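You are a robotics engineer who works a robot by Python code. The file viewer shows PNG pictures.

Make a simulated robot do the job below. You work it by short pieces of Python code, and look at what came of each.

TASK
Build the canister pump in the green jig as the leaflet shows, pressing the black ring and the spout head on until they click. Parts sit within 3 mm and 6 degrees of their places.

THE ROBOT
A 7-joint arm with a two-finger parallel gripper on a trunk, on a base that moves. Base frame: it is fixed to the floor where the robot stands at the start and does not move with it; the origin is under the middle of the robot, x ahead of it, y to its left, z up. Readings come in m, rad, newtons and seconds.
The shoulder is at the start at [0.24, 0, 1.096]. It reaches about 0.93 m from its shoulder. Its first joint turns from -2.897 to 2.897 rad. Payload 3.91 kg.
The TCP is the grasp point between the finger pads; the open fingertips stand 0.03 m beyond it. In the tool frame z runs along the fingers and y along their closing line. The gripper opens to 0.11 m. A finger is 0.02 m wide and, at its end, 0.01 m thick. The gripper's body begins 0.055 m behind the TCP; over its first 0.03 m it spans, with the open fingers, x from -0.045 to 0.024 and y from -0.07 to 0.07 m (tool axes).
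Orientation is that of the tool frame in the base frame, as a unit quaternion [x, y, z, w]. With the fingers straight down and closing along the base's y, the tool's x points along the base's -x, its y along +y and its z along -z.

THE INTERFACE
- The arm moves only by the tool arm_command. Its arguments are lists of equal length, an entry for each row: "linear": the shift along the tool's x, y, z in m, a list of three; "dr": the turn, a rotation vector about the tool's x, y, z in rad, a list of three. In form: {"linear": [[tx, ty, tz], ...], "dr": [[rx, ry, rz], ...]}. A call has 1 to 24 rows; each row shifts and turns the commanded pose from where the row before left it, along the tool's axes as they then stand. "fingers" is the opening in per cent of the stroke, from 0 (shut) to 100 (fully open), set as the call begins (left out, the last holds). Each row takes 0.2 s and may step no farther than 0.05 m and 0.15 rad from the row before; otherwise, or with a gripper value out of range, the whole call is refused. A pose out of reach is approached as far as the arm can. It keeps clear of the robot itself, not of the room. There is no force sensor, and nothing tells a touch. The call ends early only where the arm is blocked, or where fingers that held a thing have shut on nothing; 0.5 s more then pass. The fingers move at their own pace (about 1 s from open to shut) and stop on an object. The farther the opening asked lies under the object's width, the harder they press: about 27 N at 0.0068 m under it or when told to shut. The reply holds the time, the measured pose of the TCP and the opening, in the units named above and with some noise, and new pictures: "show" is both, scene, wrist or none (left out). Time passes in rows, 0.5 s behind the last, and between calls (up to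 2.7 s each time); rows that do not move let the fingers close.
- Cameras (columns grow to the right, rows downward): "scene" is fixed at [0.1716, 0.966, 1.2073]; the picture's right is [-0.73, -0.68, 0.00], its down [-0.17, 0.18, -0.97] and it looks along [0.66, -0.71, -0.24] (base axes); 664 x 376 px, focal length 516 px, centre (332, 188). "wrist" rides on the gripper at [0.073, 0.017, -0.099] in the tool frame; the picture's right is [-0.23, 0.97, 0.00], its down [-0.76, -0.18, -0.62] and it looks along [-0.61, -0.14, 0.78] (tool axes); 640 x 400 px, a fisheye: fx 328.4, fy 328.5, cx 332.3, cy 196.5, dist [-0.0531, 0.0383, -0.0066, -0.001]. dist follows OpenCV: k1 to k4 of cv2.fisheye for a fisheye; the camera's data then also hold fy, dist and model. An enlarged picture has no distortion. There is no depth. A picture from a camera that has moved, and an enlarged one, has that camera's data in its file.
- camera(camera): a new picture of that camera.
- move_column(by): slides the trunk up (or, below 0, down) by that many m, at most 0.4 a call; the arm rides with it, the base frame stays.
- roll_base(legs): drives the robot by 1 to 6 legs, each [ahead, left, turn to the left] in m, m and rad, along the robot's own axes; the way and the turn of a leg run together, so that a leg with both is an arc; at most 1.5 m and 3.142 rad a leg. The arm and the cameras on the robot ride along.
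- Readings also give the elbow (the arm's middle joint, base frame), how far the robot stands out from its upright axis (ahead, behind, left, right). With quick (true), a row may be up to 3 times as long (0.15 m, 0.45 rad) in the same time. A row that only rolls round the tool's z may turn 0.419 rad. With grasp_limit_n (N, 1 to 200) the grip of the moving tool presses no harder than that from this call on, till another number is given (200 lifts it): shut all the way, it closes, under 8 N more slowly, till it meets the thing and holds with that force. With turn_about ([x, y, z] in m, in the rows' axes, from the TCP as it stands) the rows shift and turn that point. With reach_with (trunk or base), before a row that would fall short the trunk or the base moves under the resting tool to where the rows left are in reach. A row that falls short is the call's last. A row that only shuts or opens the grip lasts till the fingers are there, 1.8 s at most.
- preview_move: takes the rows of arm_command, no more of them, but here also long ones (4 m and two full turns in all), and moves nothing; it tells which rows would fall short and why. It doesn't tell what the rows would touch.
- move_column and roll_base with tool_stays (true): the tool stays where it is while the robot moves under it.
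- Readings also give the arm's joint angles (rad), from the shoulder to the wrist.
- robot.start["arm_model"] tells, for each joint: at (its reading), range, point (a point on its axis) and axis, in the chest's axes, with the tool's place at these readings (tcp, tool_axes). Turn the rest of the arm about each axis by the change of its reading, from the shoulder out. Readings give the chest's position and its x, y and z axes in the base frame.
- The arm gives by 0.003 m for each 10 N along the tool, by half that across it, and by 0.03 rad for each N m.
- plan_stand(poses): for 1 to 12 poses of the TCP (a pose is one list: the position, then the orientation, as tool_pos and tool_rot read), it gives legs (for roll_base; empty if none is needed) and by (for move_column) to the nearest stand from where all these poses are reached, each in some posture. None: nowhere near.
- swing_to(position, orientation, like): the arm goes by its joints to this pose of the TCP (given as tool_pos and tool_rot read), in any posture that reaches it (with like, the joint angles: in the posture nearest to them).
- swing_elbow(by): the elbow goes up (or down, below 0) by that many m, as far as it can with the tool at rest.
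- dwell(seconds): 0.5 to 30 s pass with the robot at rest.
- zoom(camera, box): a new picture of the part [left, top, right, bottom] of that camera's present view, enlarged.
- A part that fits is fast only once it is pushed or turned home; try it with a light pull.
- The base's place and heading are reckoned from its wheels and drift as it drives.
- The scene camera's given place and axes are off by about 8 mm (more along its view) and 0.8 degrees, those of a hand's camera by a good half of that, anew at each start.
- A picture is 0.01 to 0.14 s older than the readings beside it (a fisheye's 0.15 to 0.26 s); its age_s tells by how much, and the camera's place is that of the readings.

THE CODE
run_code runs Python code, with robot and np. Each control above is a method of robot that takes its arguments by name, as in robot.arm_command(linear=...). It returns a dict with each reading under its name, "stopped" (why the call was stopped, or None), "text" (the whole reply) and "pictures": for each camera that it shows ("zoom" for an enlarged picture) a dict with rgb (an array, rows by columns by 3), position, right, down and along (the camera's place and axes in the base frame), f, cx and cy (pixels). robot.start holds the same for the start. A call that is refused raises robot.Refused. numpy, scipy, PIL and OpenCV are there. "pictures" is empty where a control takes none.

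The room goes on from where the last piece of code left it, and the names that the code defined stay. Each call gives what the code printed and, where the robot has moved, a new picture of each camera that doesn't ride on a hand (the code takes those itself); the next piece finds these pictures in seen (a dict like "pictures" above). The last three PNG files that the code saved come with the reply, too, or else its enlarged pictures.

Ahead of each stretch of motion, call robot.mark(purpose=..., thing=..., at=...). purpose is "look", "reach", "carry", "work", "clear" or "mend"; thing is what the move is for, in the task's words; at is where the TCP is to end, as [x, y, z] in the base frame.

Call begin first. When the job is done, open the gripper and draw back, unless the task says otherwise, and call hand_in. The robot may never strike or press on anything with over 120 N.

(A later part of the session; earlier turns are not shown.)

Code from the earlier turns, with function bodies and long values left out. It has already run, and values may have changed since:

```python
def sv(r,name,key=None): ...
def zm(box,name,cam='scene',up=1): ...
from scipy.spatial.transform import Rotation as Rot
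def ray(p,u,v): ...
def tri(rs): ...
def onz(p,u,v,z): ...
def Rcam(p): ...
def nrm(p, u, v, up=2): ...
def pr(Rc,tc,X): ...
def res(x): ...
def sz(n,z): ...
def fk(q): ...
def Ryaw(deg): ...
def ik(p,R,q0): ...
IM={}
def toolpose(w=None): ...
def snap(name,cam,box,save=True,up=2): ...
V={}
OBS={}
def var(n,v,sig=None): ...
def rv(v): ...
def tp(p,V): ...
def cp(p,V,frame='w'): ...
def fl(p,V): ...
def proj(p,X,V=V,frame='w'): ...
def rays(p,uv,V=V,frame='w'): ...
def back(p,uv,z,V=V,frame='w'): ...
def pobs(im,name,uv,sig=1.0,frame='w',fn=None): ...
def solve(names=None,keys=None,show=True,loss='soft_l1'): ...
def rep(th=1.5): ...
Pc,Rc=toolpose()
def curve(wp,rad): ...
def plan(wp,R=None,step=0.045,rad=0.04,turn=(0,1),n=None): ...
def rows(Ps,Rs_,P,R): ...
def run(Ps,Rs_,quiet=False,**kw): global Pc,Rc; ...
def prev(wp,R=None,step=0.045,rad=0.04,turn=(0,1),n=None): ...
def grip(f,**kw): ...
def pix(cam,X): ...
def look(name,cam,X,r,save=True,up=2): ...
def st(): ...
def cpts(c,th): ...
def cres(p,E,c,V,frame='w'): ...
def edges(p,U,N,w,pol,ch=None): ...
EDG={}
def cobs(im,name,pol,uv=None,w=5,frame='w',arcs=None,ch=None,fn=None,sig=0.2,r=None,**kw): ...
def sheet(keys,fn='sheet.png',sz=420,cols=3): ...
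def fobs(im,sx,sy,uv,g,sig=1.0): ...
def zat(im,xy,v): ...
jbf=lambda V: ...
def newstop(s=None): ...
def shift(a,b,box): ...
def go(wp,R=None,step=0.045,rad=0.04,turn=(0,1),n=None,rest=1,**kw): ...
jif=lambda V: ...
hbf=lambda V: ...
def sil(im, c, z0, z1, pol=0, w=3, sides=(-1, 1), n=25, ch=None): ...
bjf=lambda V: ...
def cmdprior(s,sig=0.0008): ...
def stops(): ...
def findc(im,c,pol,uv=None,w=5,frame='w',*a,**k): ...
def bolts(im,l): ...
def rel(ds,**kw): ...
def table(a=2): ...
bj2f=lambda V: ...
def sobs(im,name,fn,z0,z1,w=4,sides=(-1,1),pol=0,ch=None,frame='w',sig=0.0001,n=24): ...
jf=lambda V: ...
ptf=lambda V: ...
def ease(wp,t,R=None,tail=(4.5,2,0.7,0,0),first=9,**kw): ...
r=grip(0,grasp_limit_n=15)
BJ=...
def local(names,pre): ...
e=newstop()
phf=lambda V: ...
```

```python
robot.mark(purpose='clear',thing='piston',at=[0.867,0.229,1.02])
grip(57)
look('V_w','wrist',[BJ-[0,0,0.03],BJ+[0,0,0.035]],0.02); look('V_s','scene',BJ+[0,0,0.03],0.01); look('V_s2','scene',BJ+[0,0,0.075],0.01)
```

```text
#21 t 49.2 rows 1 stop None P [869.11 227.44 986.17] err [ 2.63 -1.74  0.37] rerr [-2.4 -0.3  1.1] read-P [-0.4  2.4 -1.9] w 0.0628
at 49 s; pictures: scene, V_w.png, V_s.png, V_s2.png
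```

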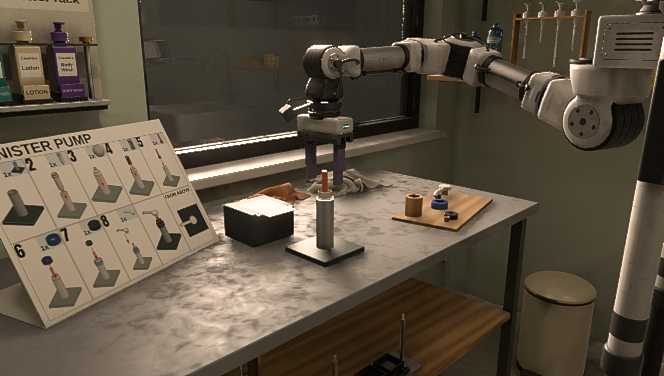

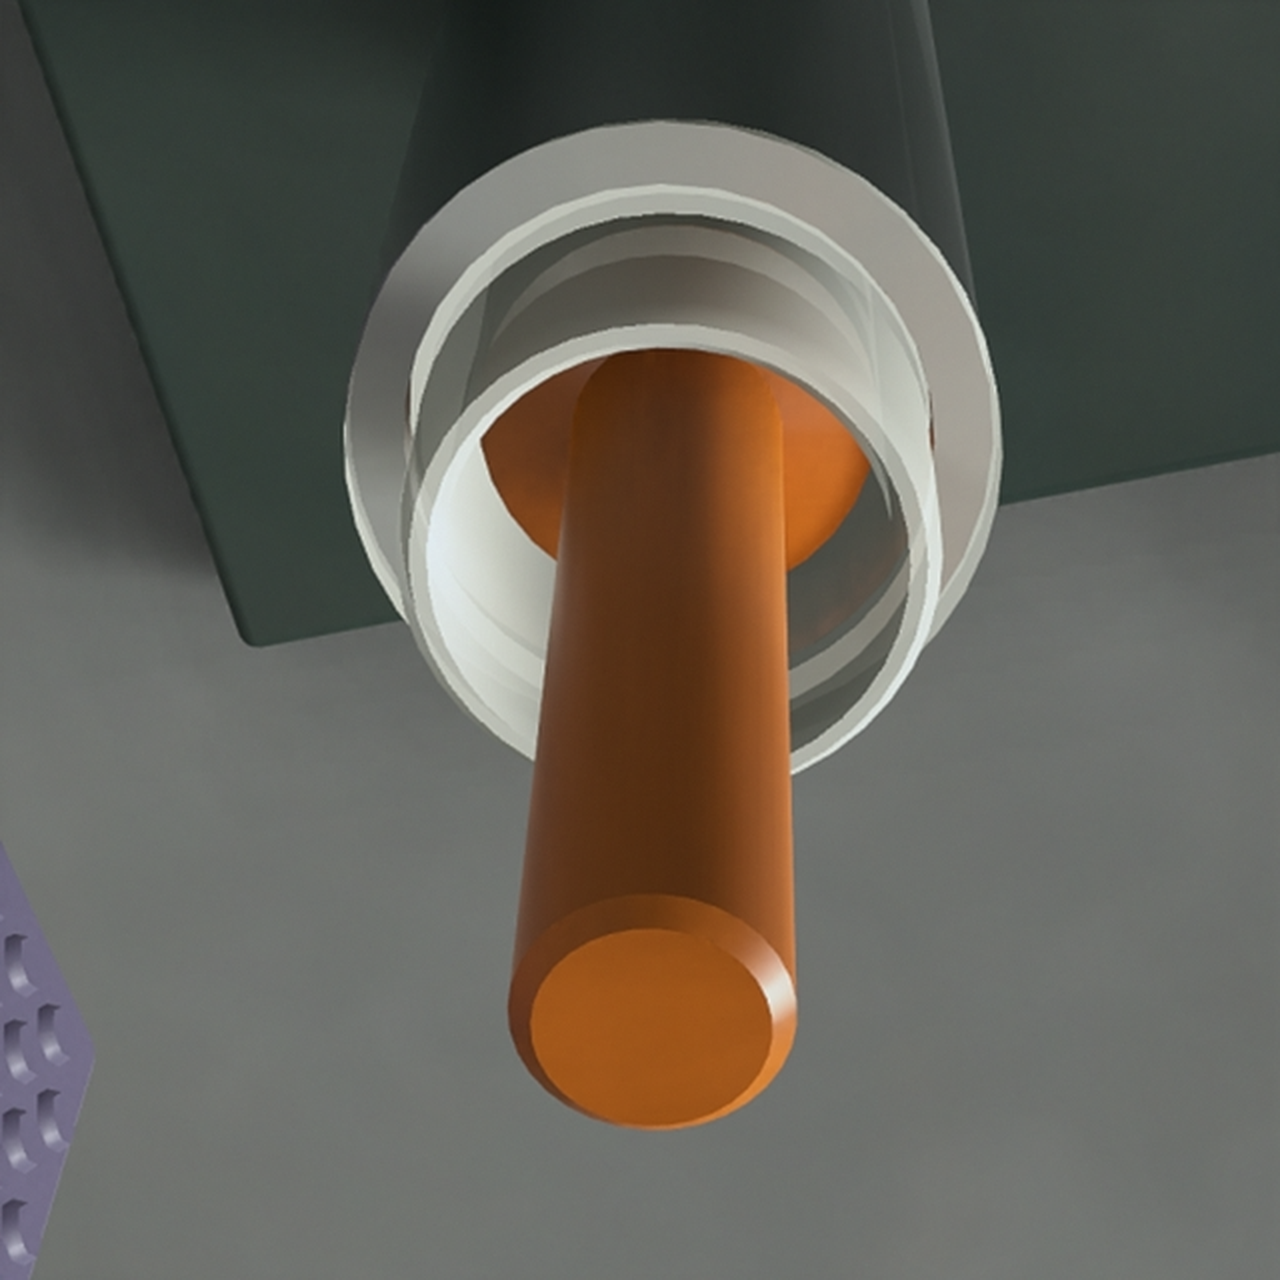

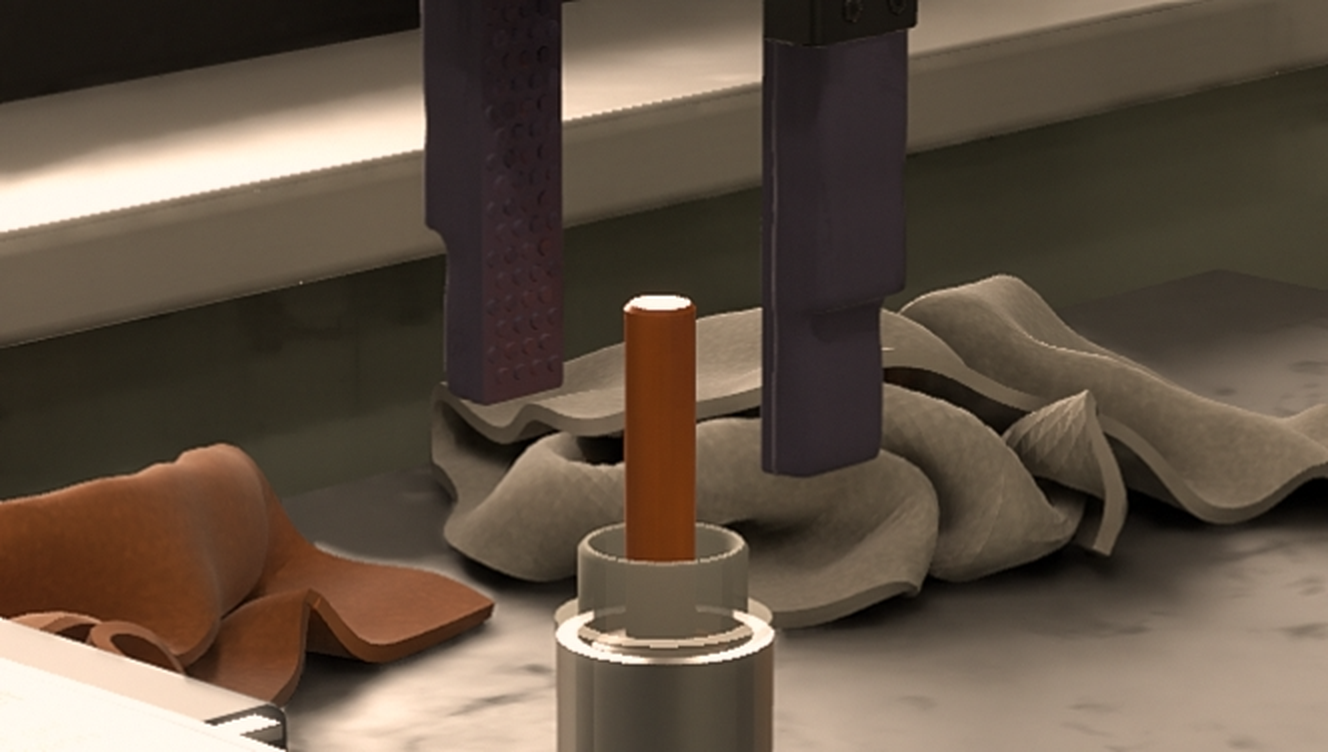

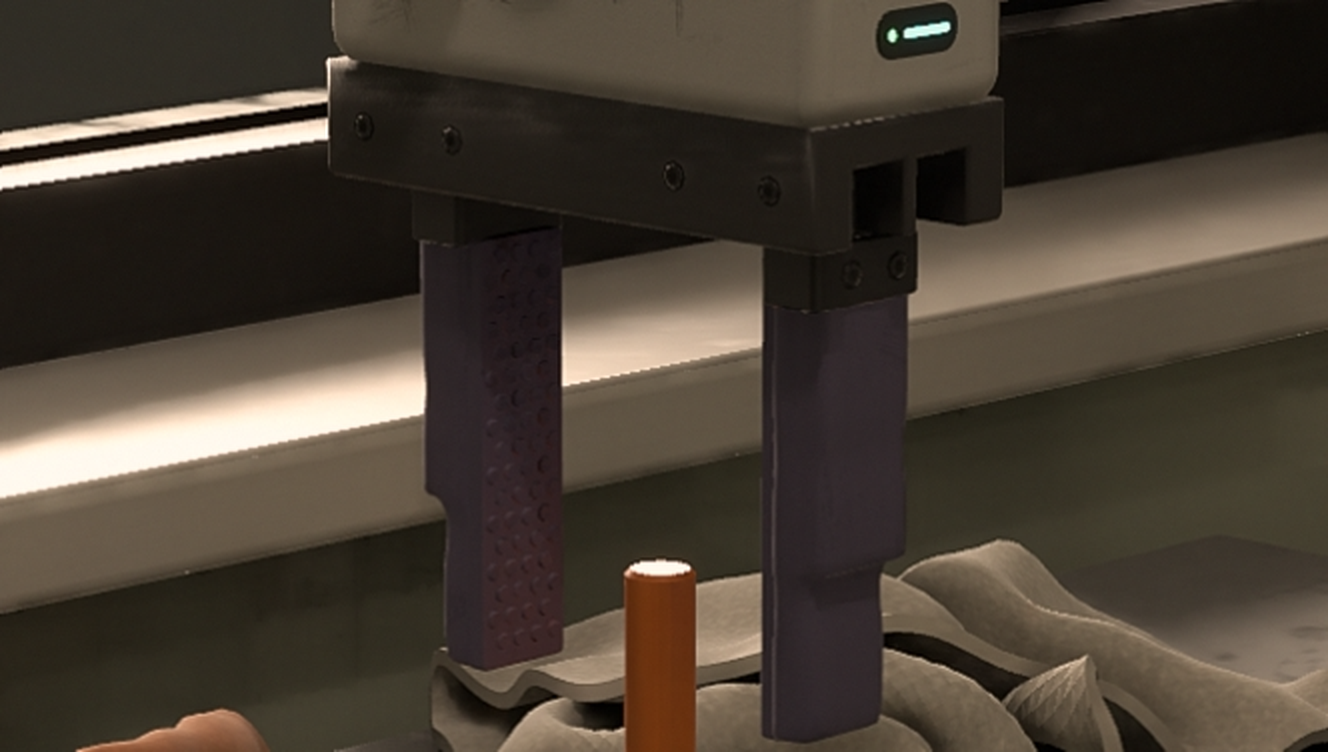

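```python
e=newstop(); bolts('V_s2',[(363,126),(450,139),(674,175)])
sobs('V_w','jigs',jf,0.87,0.91,w=12)
var('bj3',V['bj2'].copy(),[0.001,0.001]); bj3f=lambda V:np.r_[V['bj3'],V['bj'][2],V['body'][3]]
cobs('V_w','bj3',-1,(672,558),6,arcs=[(30,175),(305,335)],fn=bj3f,sig=0.3)
sobs('V_s','neck',lambda V:np.r_[V['bj3'],0.01456],0.925,0.93)
var('rt',[0.8685,0.2274,0.978],[1,1,1])
cobs('V_w','rt',0,(651,1027),4,fn=lambda V:np.r_[V['rt'],V['pr'][0]],sig=0.3); pobs('V_s','rt',(660.5,303),0.4)
P,R=local([e,'bj3','rt'],'V_')
Bl=V['blue'].copy(); t=np.array([Bl[0],Bl[1],0.8435])-[0.0008,-0.0008,0.0002]
wp=[[Pc[0],Pc[1],1.04],[t[0],t[1],0.96],t]
prev(wp,rad=[0.025,0.07])
robot.mark(purpose='reach',thing='blue collar',at=t.round(4).tolist())
go(wp,rad=[0.025,0.07],rest=2)
look('W_w','wrist',Bl[:3]-[0,0,0.005],0.033); look('W_s','scene',Bl[:3]+[0,0,0.035],0.01); look('W_j','scene',BJ+[0,0,0.02],0.01)
```

```text
V_w jigs  side-1 n16 off -0.69 side1 n22 off -0.82
bj3 V_w n 30 / 45 rms 0.29 [868.83 226.47 935.38  13.92]
V_s neck  side-1 n21 off -0.04 side1 n24 off -0.14
rt V_w n 81 / 90 rms 0.13 [869.11 227.58 978.     4.98]
cost 6.9
  e21 [-0.46  0.53 -0.4   0.25  1.63  0.1 ] +- [0.13 0.15 0.11 1.17 1.26 1.44]
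  bj3 [868.34 227.3 ] +- [0.09 0.11]
  rt [868.58 227.94 977.35] +- [0.12 0.16 0.14]
  big ('V_w', 'bj3') 2.7
tool [868.6586 227.974  985.771 ] fit-cmd [ 2.175  -1.2093 -0.029 ] rot [-2.1783  1.2883  1.2022]
16 every row is in reach
#22 t 53.0 rows 18 stop None P [ 844.35 -194.57  844.32] err [ 0.36 -2.41  1.02] rerr [-1.5  0.6  1.6] read-P [-0.1  1.2  0.8] w 0.0628
at 53 s; pictures: scene, W_w.png, W_s.png, W_j.png
```

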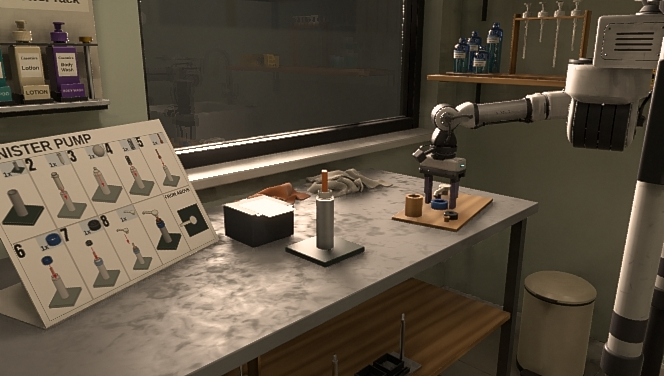

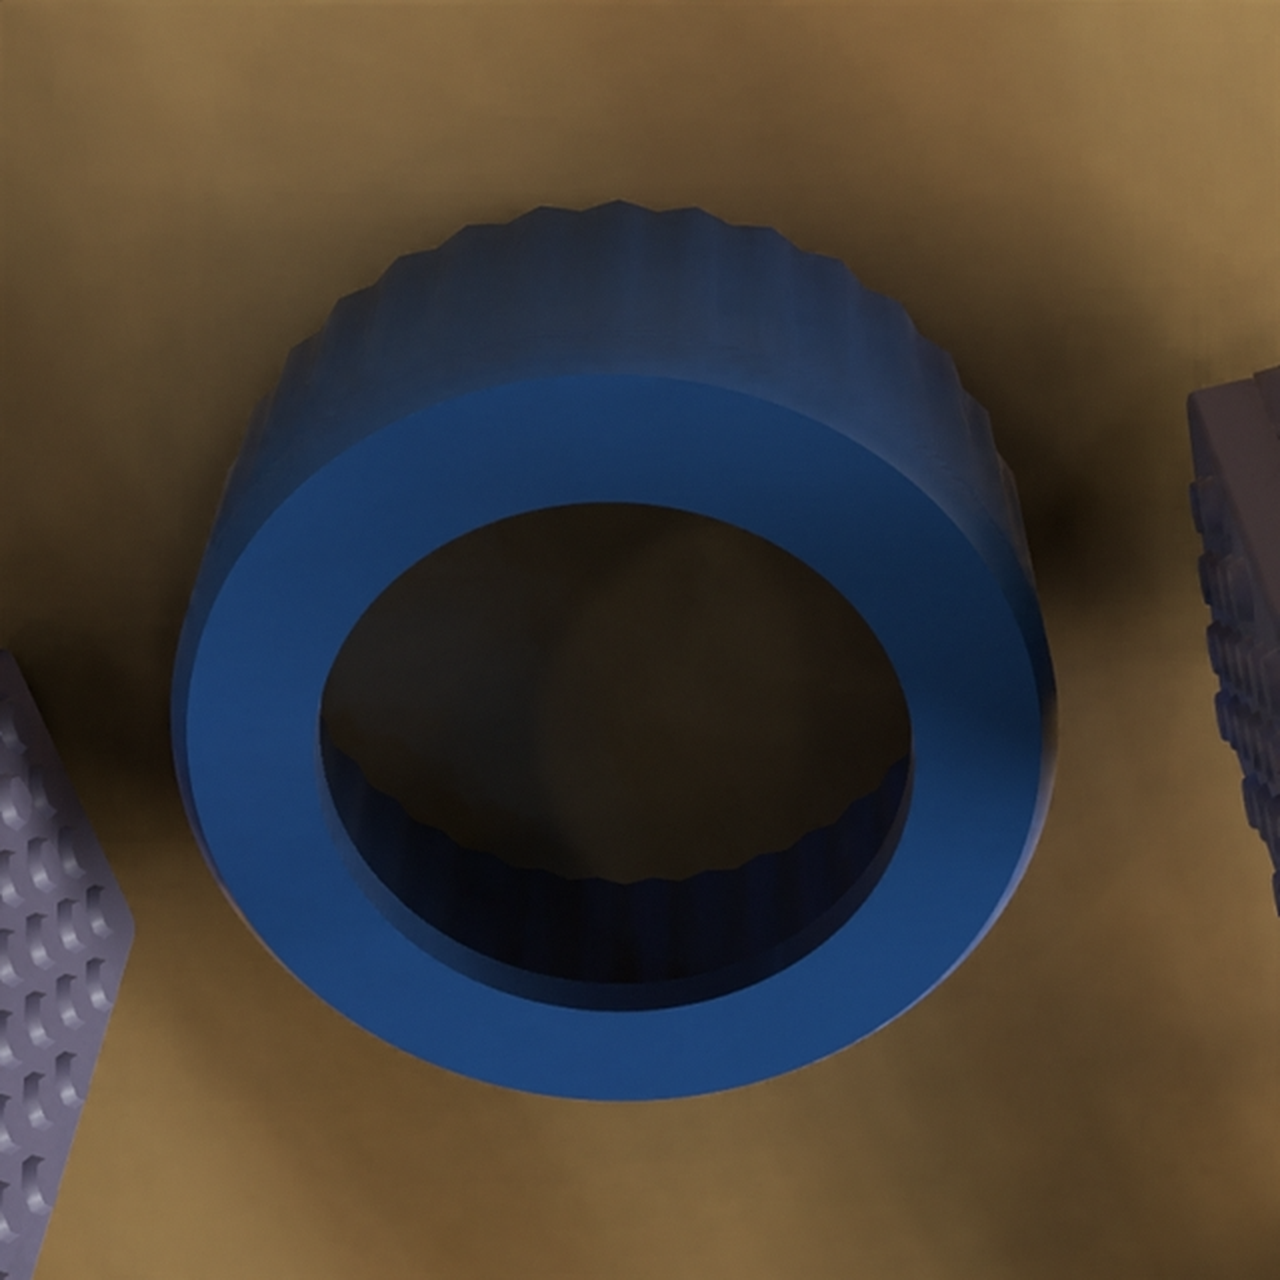

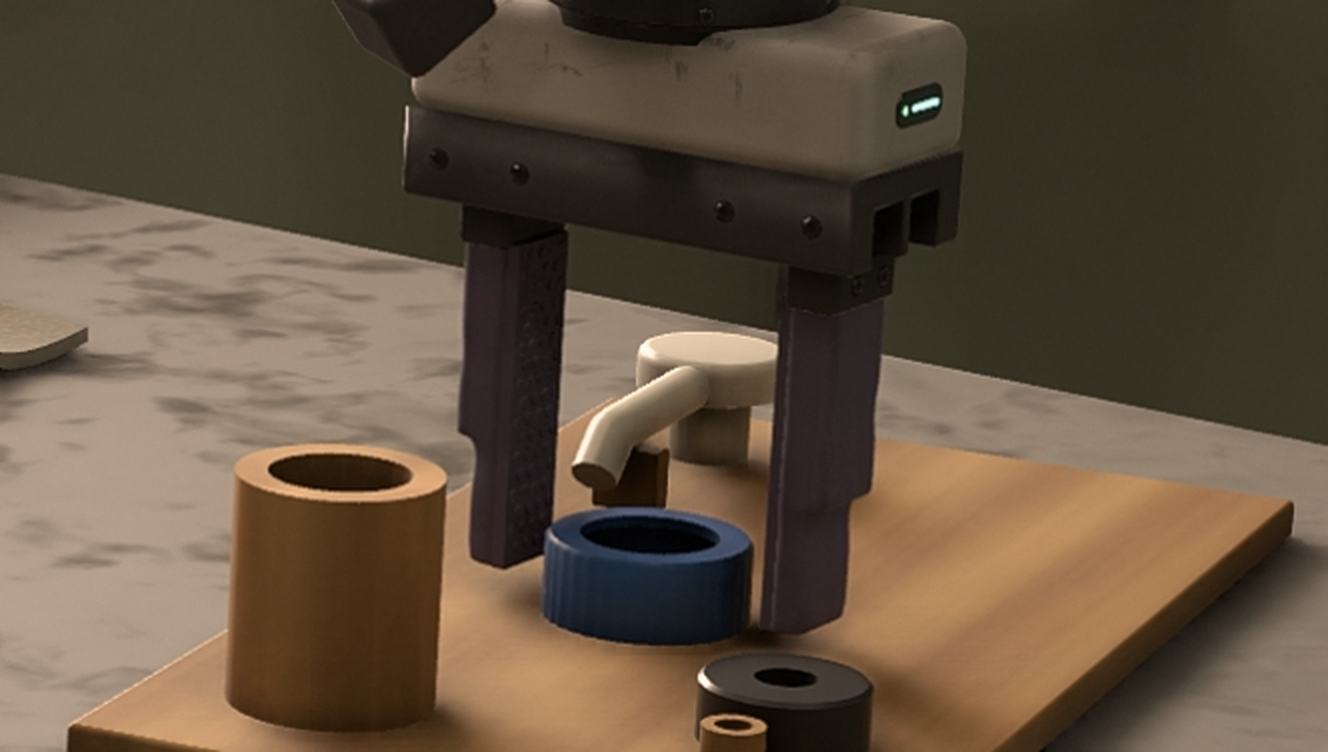

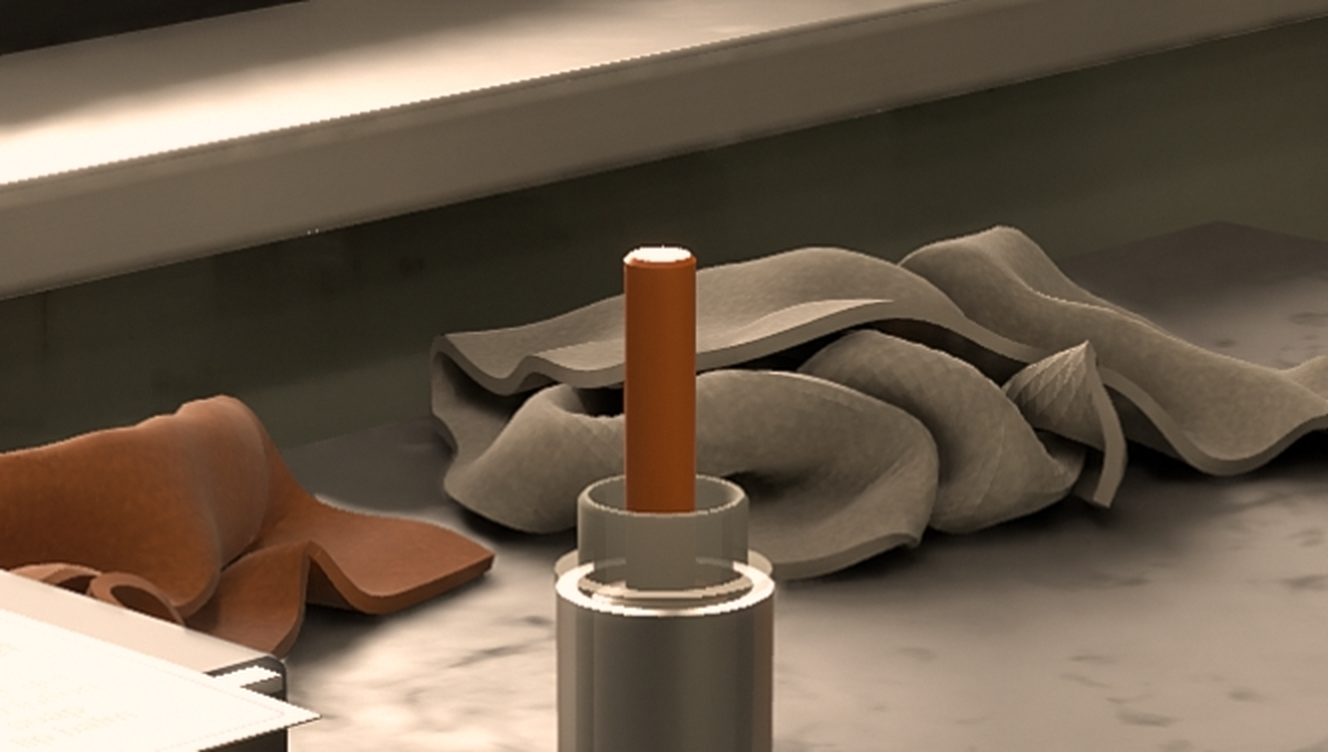

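```python
e=newstop(); bolts('W_s',[(438,158),(519,173),(724,211)])
cobs('W_w','blue',1,(617,756),6,ch=[0,0,1],sig=0.3)
P,R=local([e],'W_'); d=R.T@(Bl[:3]-P); print('blue in tool',d*1e3)
print('skirt inner r',np.linalg.norm(back(IM['W_w'],np.array([[626,884],[655,878]])/2,0.8095)[:,:2]-Bl[:2],axis=1))
for z in (0.002,0.0025,0.003): print('lip',z,np.linalg.norm(back(IM['W_w'],np.array([620,983])/2,Bl[2]-z)[0,:2]-Bl[:2]))
if np.abs(d[:2]).max()<0.0018:
    r=grip(0,grasp_limit_n=20)
    look('X_w','wrist',Bl[:3]-[0,0,0.005],0.033)
    var('hbl',d,[1,1,0.001]); hblf=lambda V:np.r_[V['hbl'],V['blue'][3]]
    cobs('X_w','hbl',1,None,12,'t',ch=[0,0,1],fn=hblf,sig=0.3); solve(['hbl'],[('X_w','hbl')])
```

```text
blue W_w n 80 / 90 rms 0.09 [ 844.85 -192.47  827.63   15.13]
cost 2.3
  e22 [-0.   -0.36  0.23  0.3   0.68 -0.33] +- [0.04 0.08 0.12 1.3  1.27 1.49]
tool [ 844.349  -194.9346  844.5524] fit-cmd [ 0.3568 -2.7745  1.2524] rot [-1.185   1.3151  1.256 ]
blue in tool [ 1.994   0.4679 16.9215]
skirt inner r [0.0195 0.0191]
lip 0.002 0.01472684041601014
lip 0.0025 0.015110210735840795
lip 0.003 0.01549360067000638
at 53 s; pictures: none, as the robot has not moved
```

```python
r=grip(0,grasp_limit_n=20)
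look('X_w','wrist',Bl[:3]-[0,0,0.005],0.033)
var('hbl',d,[1,1,0.0003]); hblf=lambda V:np.r_[V['hbl'],V['blue'][3]]
cobs('X_w','hbl',1,None,12,'t',ch=[0,0,1],fn=hblf,sig=0.3); solve(['hbl'],[('X_w','hbl')]);
```

```text
#23 t 54.8 rows 1 stop None P [ 844.37 -194.69  844.43] err [ 0.38 -2.53  1.13] rerr [-1.6  0.5  1.6] read-P [-0.1  1.3  0.8] w 0.0441
hbl X_w n 76 / 90 rms 0.15 [ 1.66  0.13 16.92 15.07]
cost 0.8
  hbl [ 1.47  0.06 17.23] +- [0.1  0.04 0.16]
at 55 s; pictures: scene, X_w.png
```

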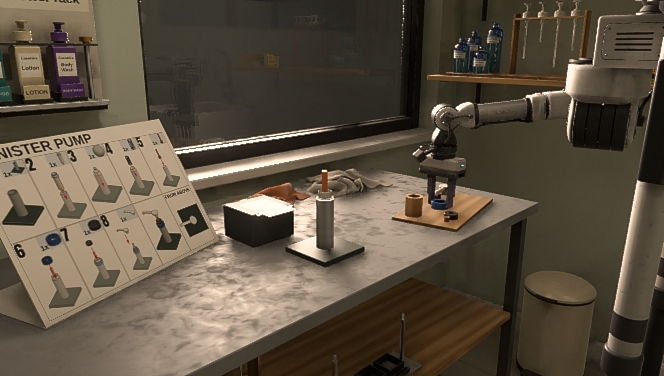

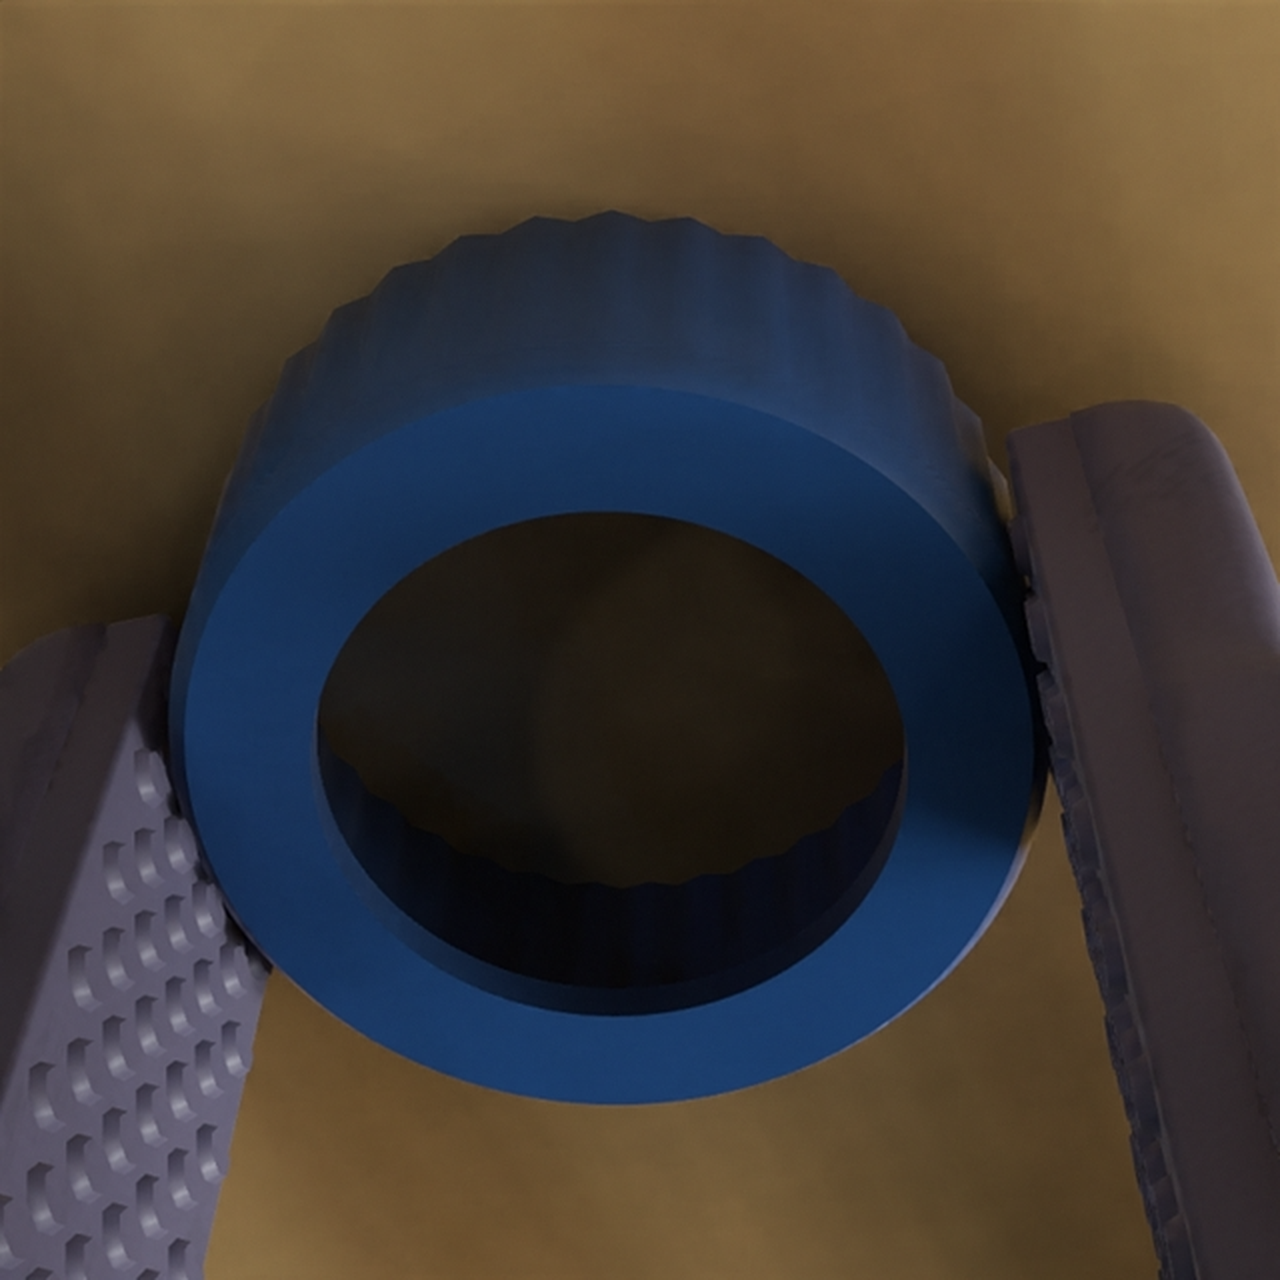

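```python
t=np.array([0.8660,0.2268,0.9598])
robot.mark(purpose='carry',thing='blue collar',at=[0.866,0.2268,0.9415])
Ps,Rs_=plan([[Pc[0],Pc[1],1.02],[t[0],t[1],1.06],[t[0],t[1],1.026]],rad=[0.11,0.032,],step=0.047)
tail=[t+[0,0,z*1e-3] for z in (54,39,24,12,4.5,1.2,0,0)]
print(len(Ps)); 
run(list(Ps)+tail,list(Rs_)+[Rc]*len(tail))
look('Y_w','wrist',[BJ-[0,0,0.03],BJ+[0,0,0.02]],0.028); look('Y_s','scene',BJ+[0,0,0.01],0.01); look('Y_s2','scene',BJ+[0,0,0.05],0.01)
```

```text
16
#24 t 59.7 rows 24 stop None P [868.97 224.97 959.92] err [ 2.97 -1.83  0.12] rerr [-3.  -0.1  2.1] read-P [-0.3 -0.2 -0. ] w 0.0441
at 60 s; pictures: scene, Y_w.png, Y_s.png, Y_s2.png
```

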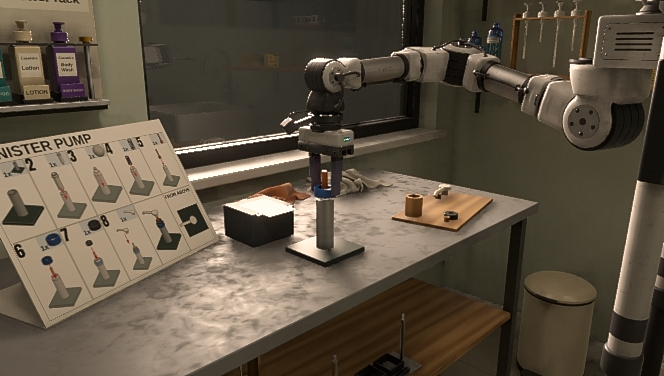

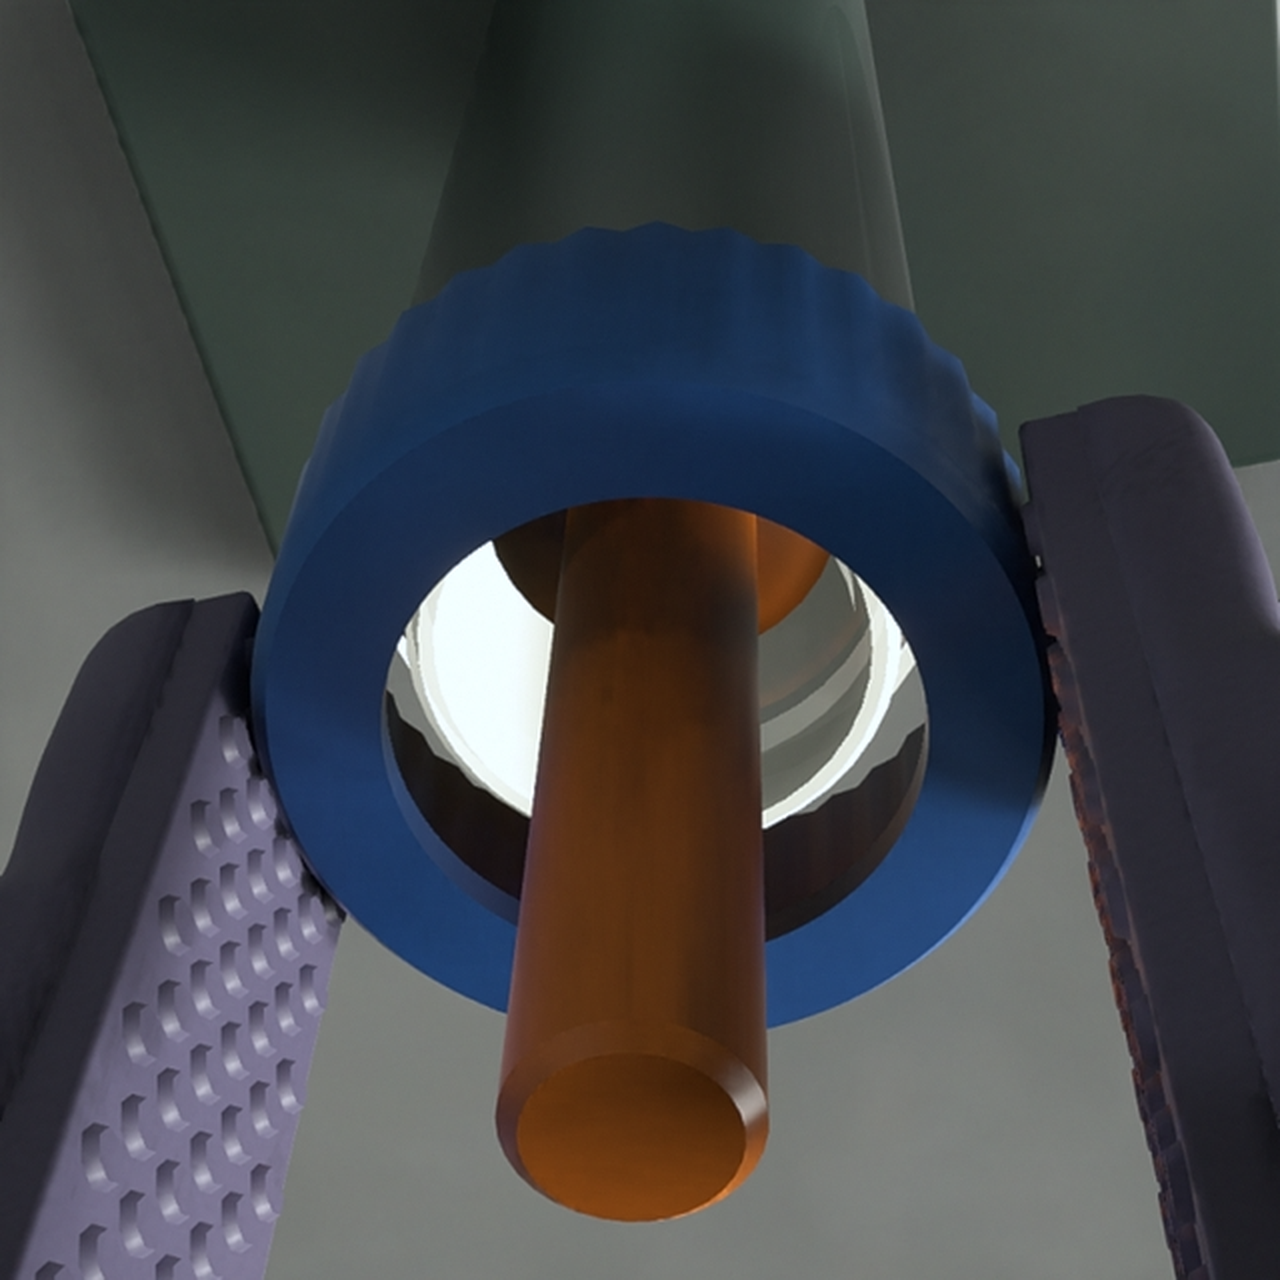

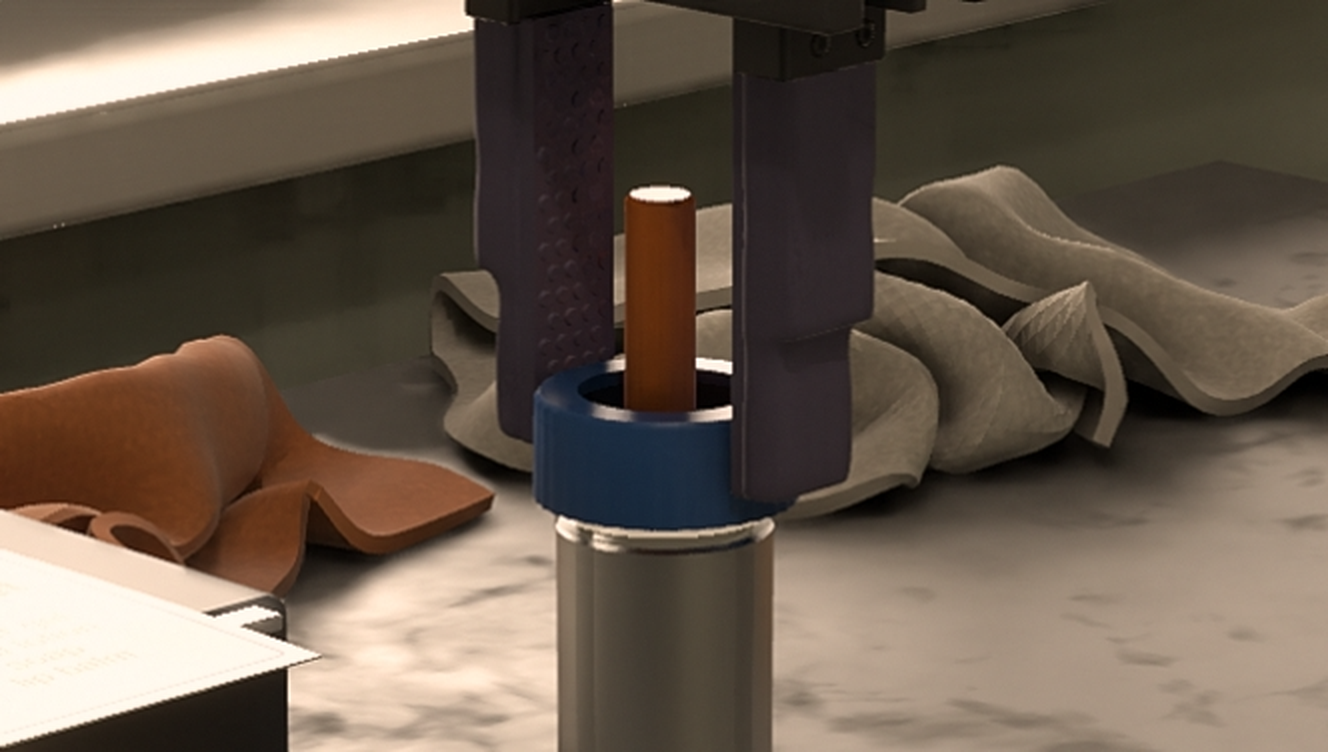

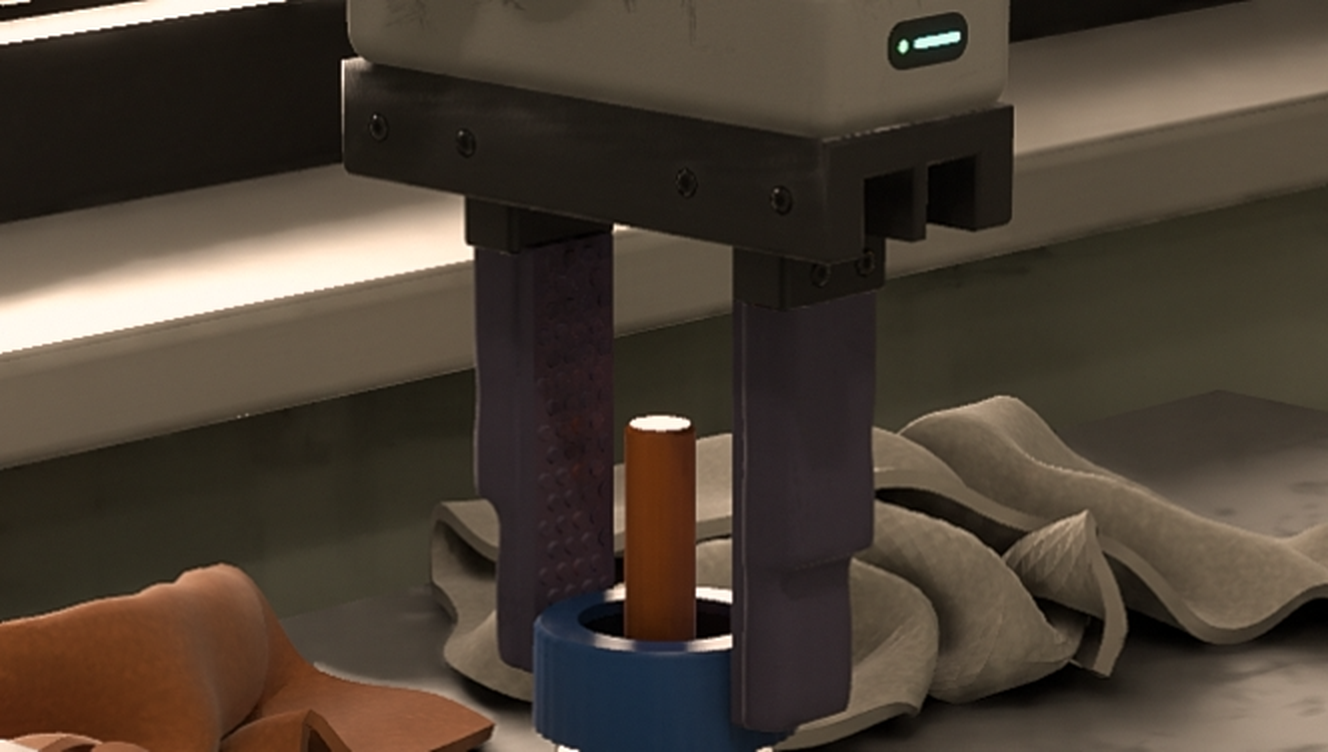

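```python
e=newstop(); bolts('Y_s2',[(378,127),(465,143),(687,183)])
sobs('Y_w','jigs',jf,0.85,0.89,w=12)
rtf=lambda V:np.r_[V['rt'],V['pr'][0]]
cobs('Y_w','rt',0,(631,1136),4,fn=rtf,sig=0.6)
cobs('Y_w','hbl',0,None,5,'t',fn=hblf,sig=0.3,arcs=[(-130,140)])
P,R=local([e,'hbl'],'Y_'); c=P+R@V['hbl']; cb_=P+R@(V['hbl']+[0,0,0.018]); print('collar top',c*1e3,'-body',(c[:2]-V['bj3'])*1e3,'bottom-jig',(cb_-V['jig'][:3])*1e3)
sil('Y_s',[c[0],c[1],0.0226],0.928,0.94,sides=(-1,))
sheet([k for k in EDG if k[0].startswith('Y_')],cols=3,sz=450)
```

```text
Y_w jigs  side-1 n24 off -0.75 side1 n22 off -0.74
rt Y_w n 82 / 90 rms 0.15 [869.48 228.79 977.35   4.9 ]
hbl Y_w n 67 / 68 rms 0.18 [ 1.46  0.06 17.23 15.14]
cost 5.3
  e24 [-0.65  0.02  0.92 -0.46  1.52  0.05] +- [0.05 0.1  0.11 1.16 0.78 1.45]
  hbl [ 1.53  0.09 17.1 ] +- [0.09 0.04 0.17]
tool [868.314  224.9856 960.8347] fit-cmd [ 2.314  -1.8144  1.0347] rot [-3.4449  1.4268  2.185 ]
collar top [868.3761 226.4617 943.7335] -body [ 0.0344 -0.8431] bottom-jig [ 0.5005 -0.8855  6.2231]
Y_s -22.61(0.23,25)
at 60 s; pictures: sheet.png
```

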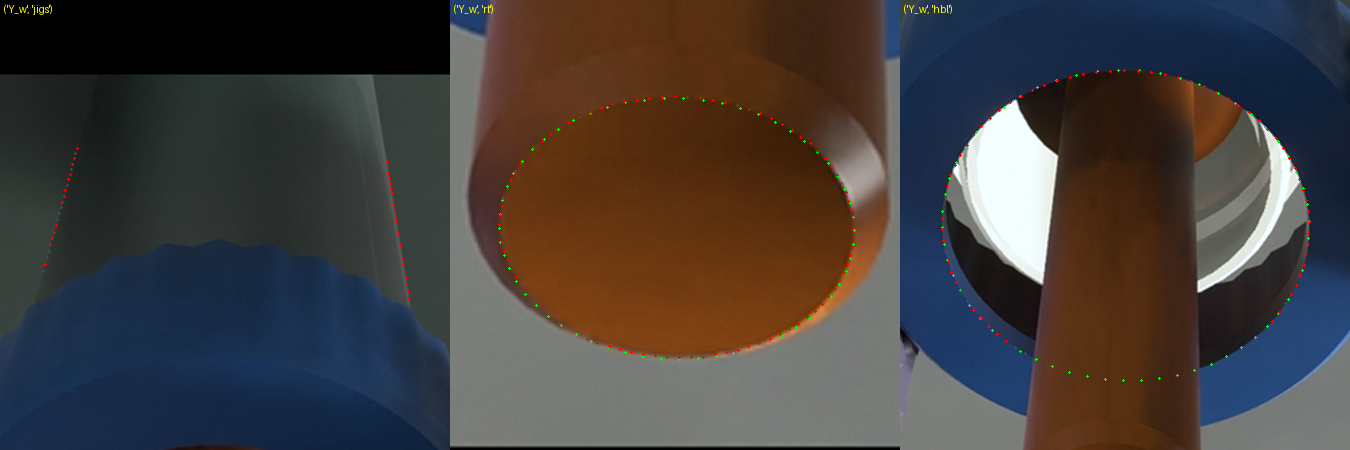

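```python
rel([[-0.3,0.7,-z] for z in (0.7,2,4,7,11,15,17.8,18.8,18.8)])
look('Z_w','wrist',[BJ-[0,0,0.03],BJ+[0,0,0.0]],0.028); look('Z_s','scene',BJ+[0,0,0.0],0.01); look('Z_s2','scene',BJ+[0,0,0.035],0.01)
```

```text
#25 t 61.6 rows 9 stop None P [867.81 225.68 941.62] err [ 2.11 -1.82  0.62] rerr [-3.2 -0.7  0.5] read-P [-0.9  0.1  0.8] w 0.0441
at 62 s; pictures: scene, Z_w.png, Z_s.png, Z_s2.png
```

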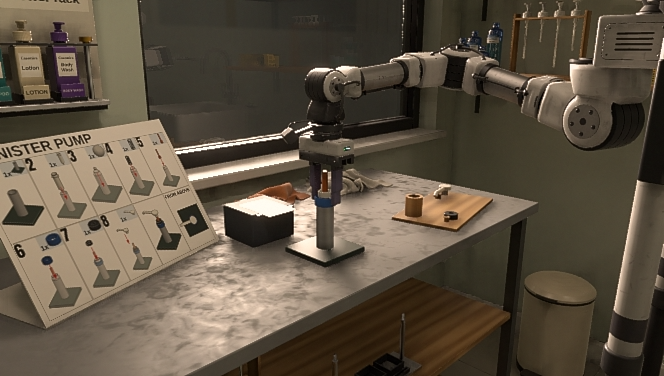

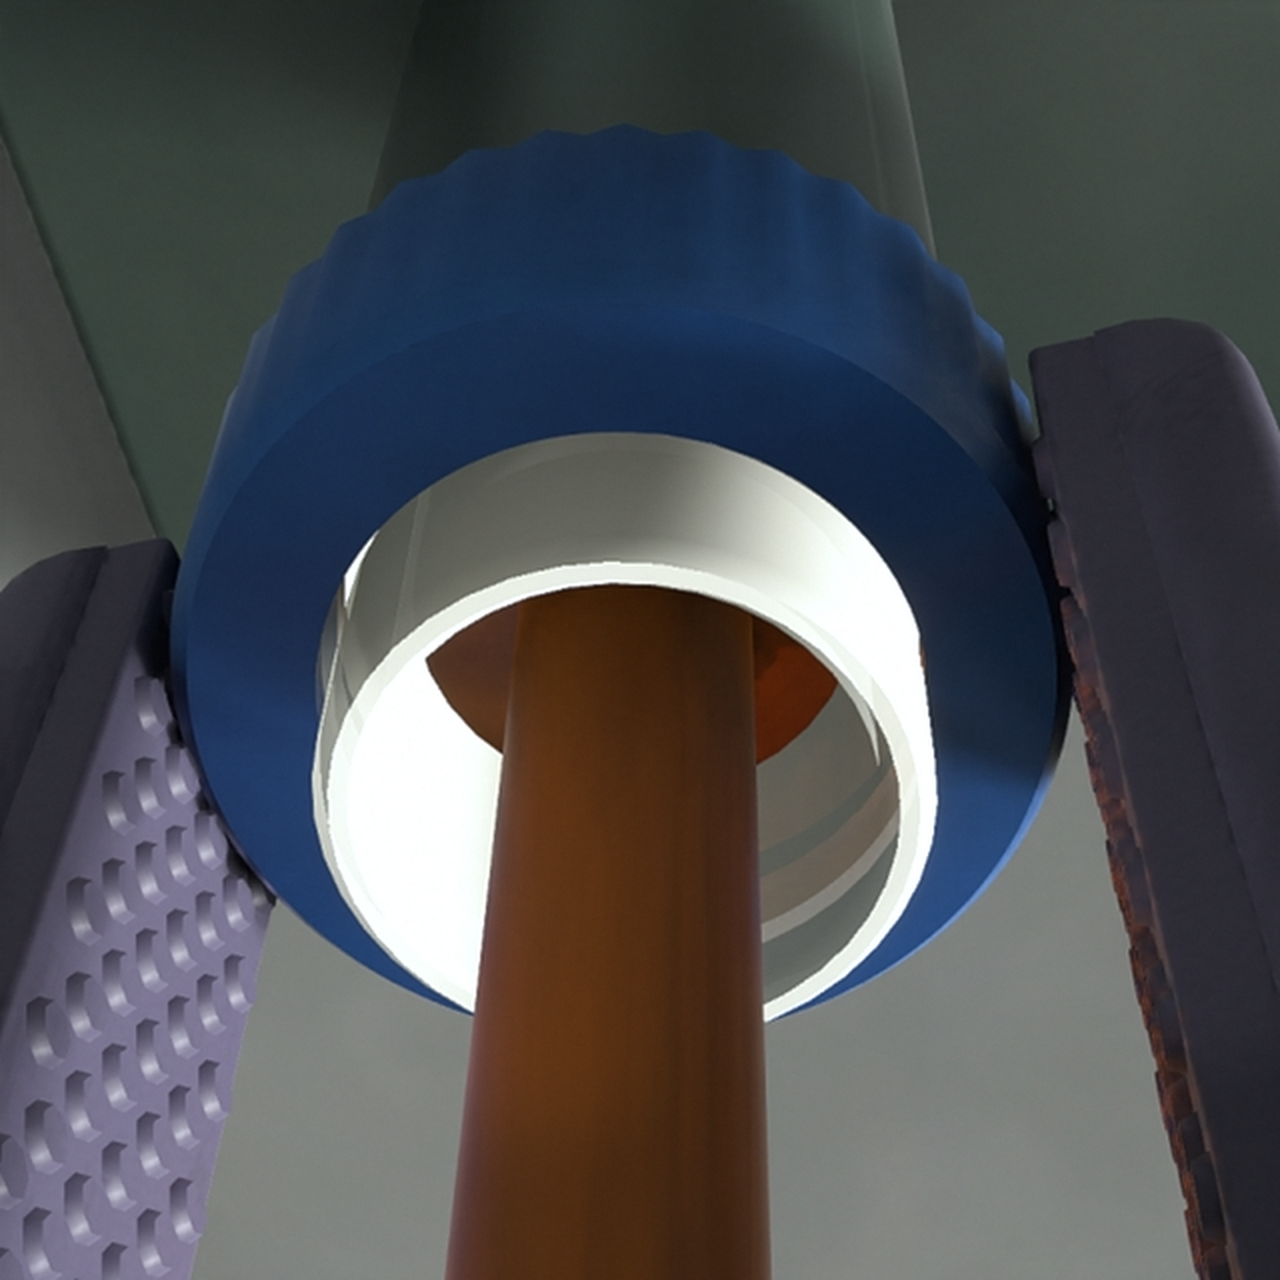

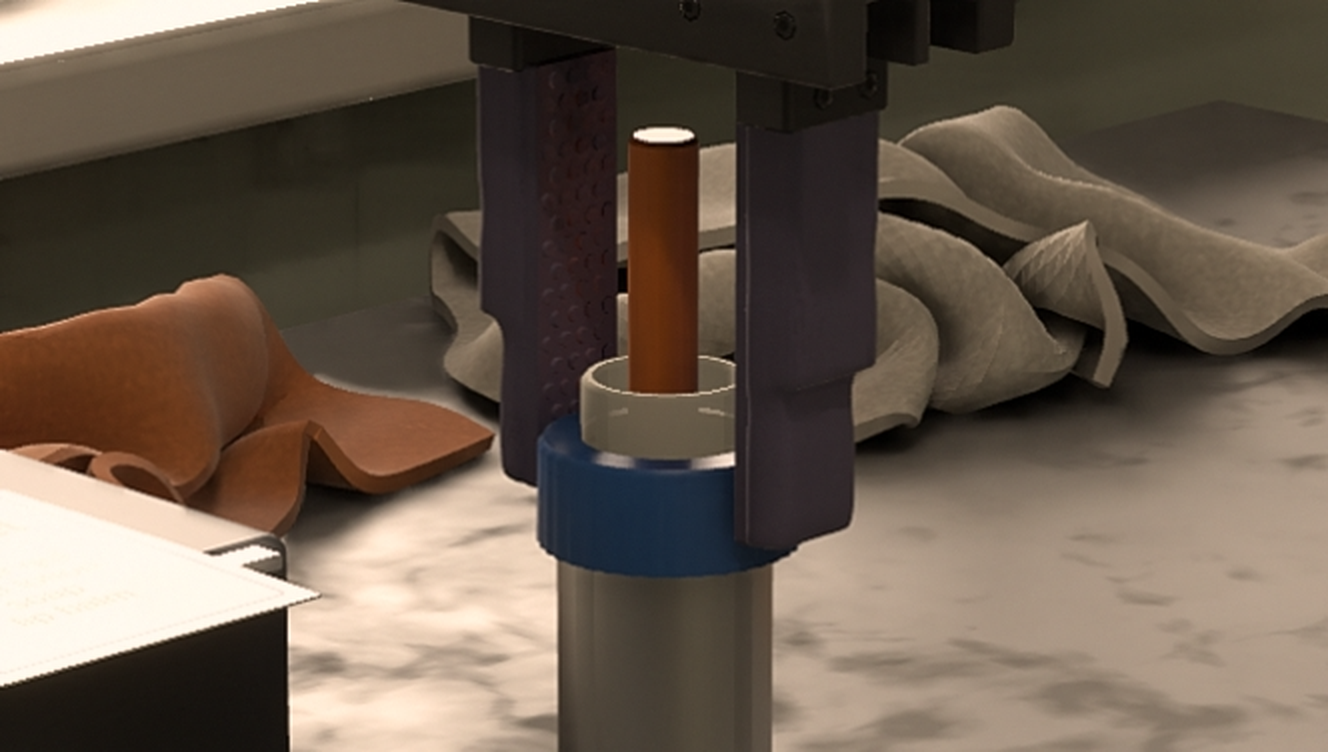

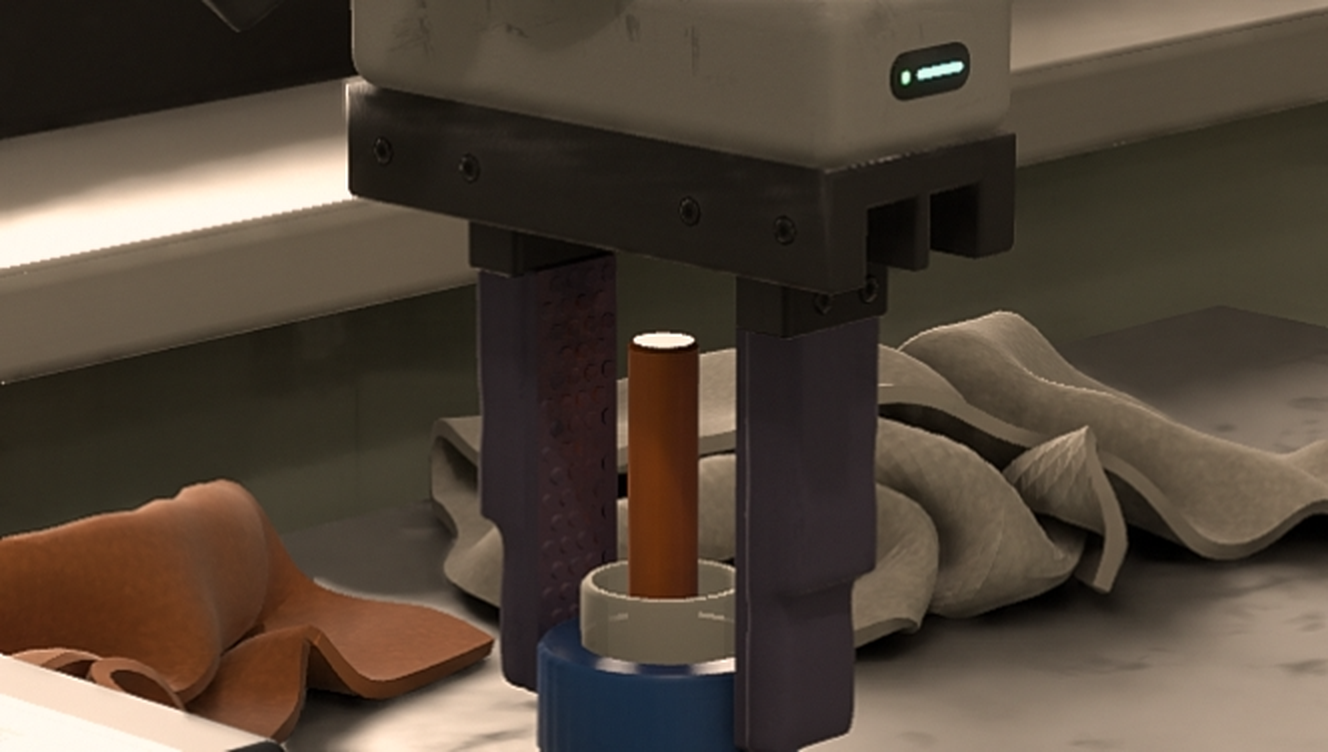

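```python
robot.mark(purpose='clear',thing='blue collar',at=[0.866,0.2275,1.02])
grip(54)
look('a_w','wrist',[BJ-[0,0,0.04],BJ+[0,0,0.025]],0.025); look('a_s','scene',BJ+[0,0,0.0],0.01); look('a_s2','scene',BJ+[0,0,0.035],0.01)
```

```text
#26 t 62.6 rows 1 stop None P [868.15 225.09 941.8 ] err [ 2.45 -2.41  0.8 ] rerr [-0.  -0.   0.6] read-P [-1.   1.3 -0.8] w 0.0591
at 63 s; pictures: scene, a_w.png, a_s.png, a_s2.png
```

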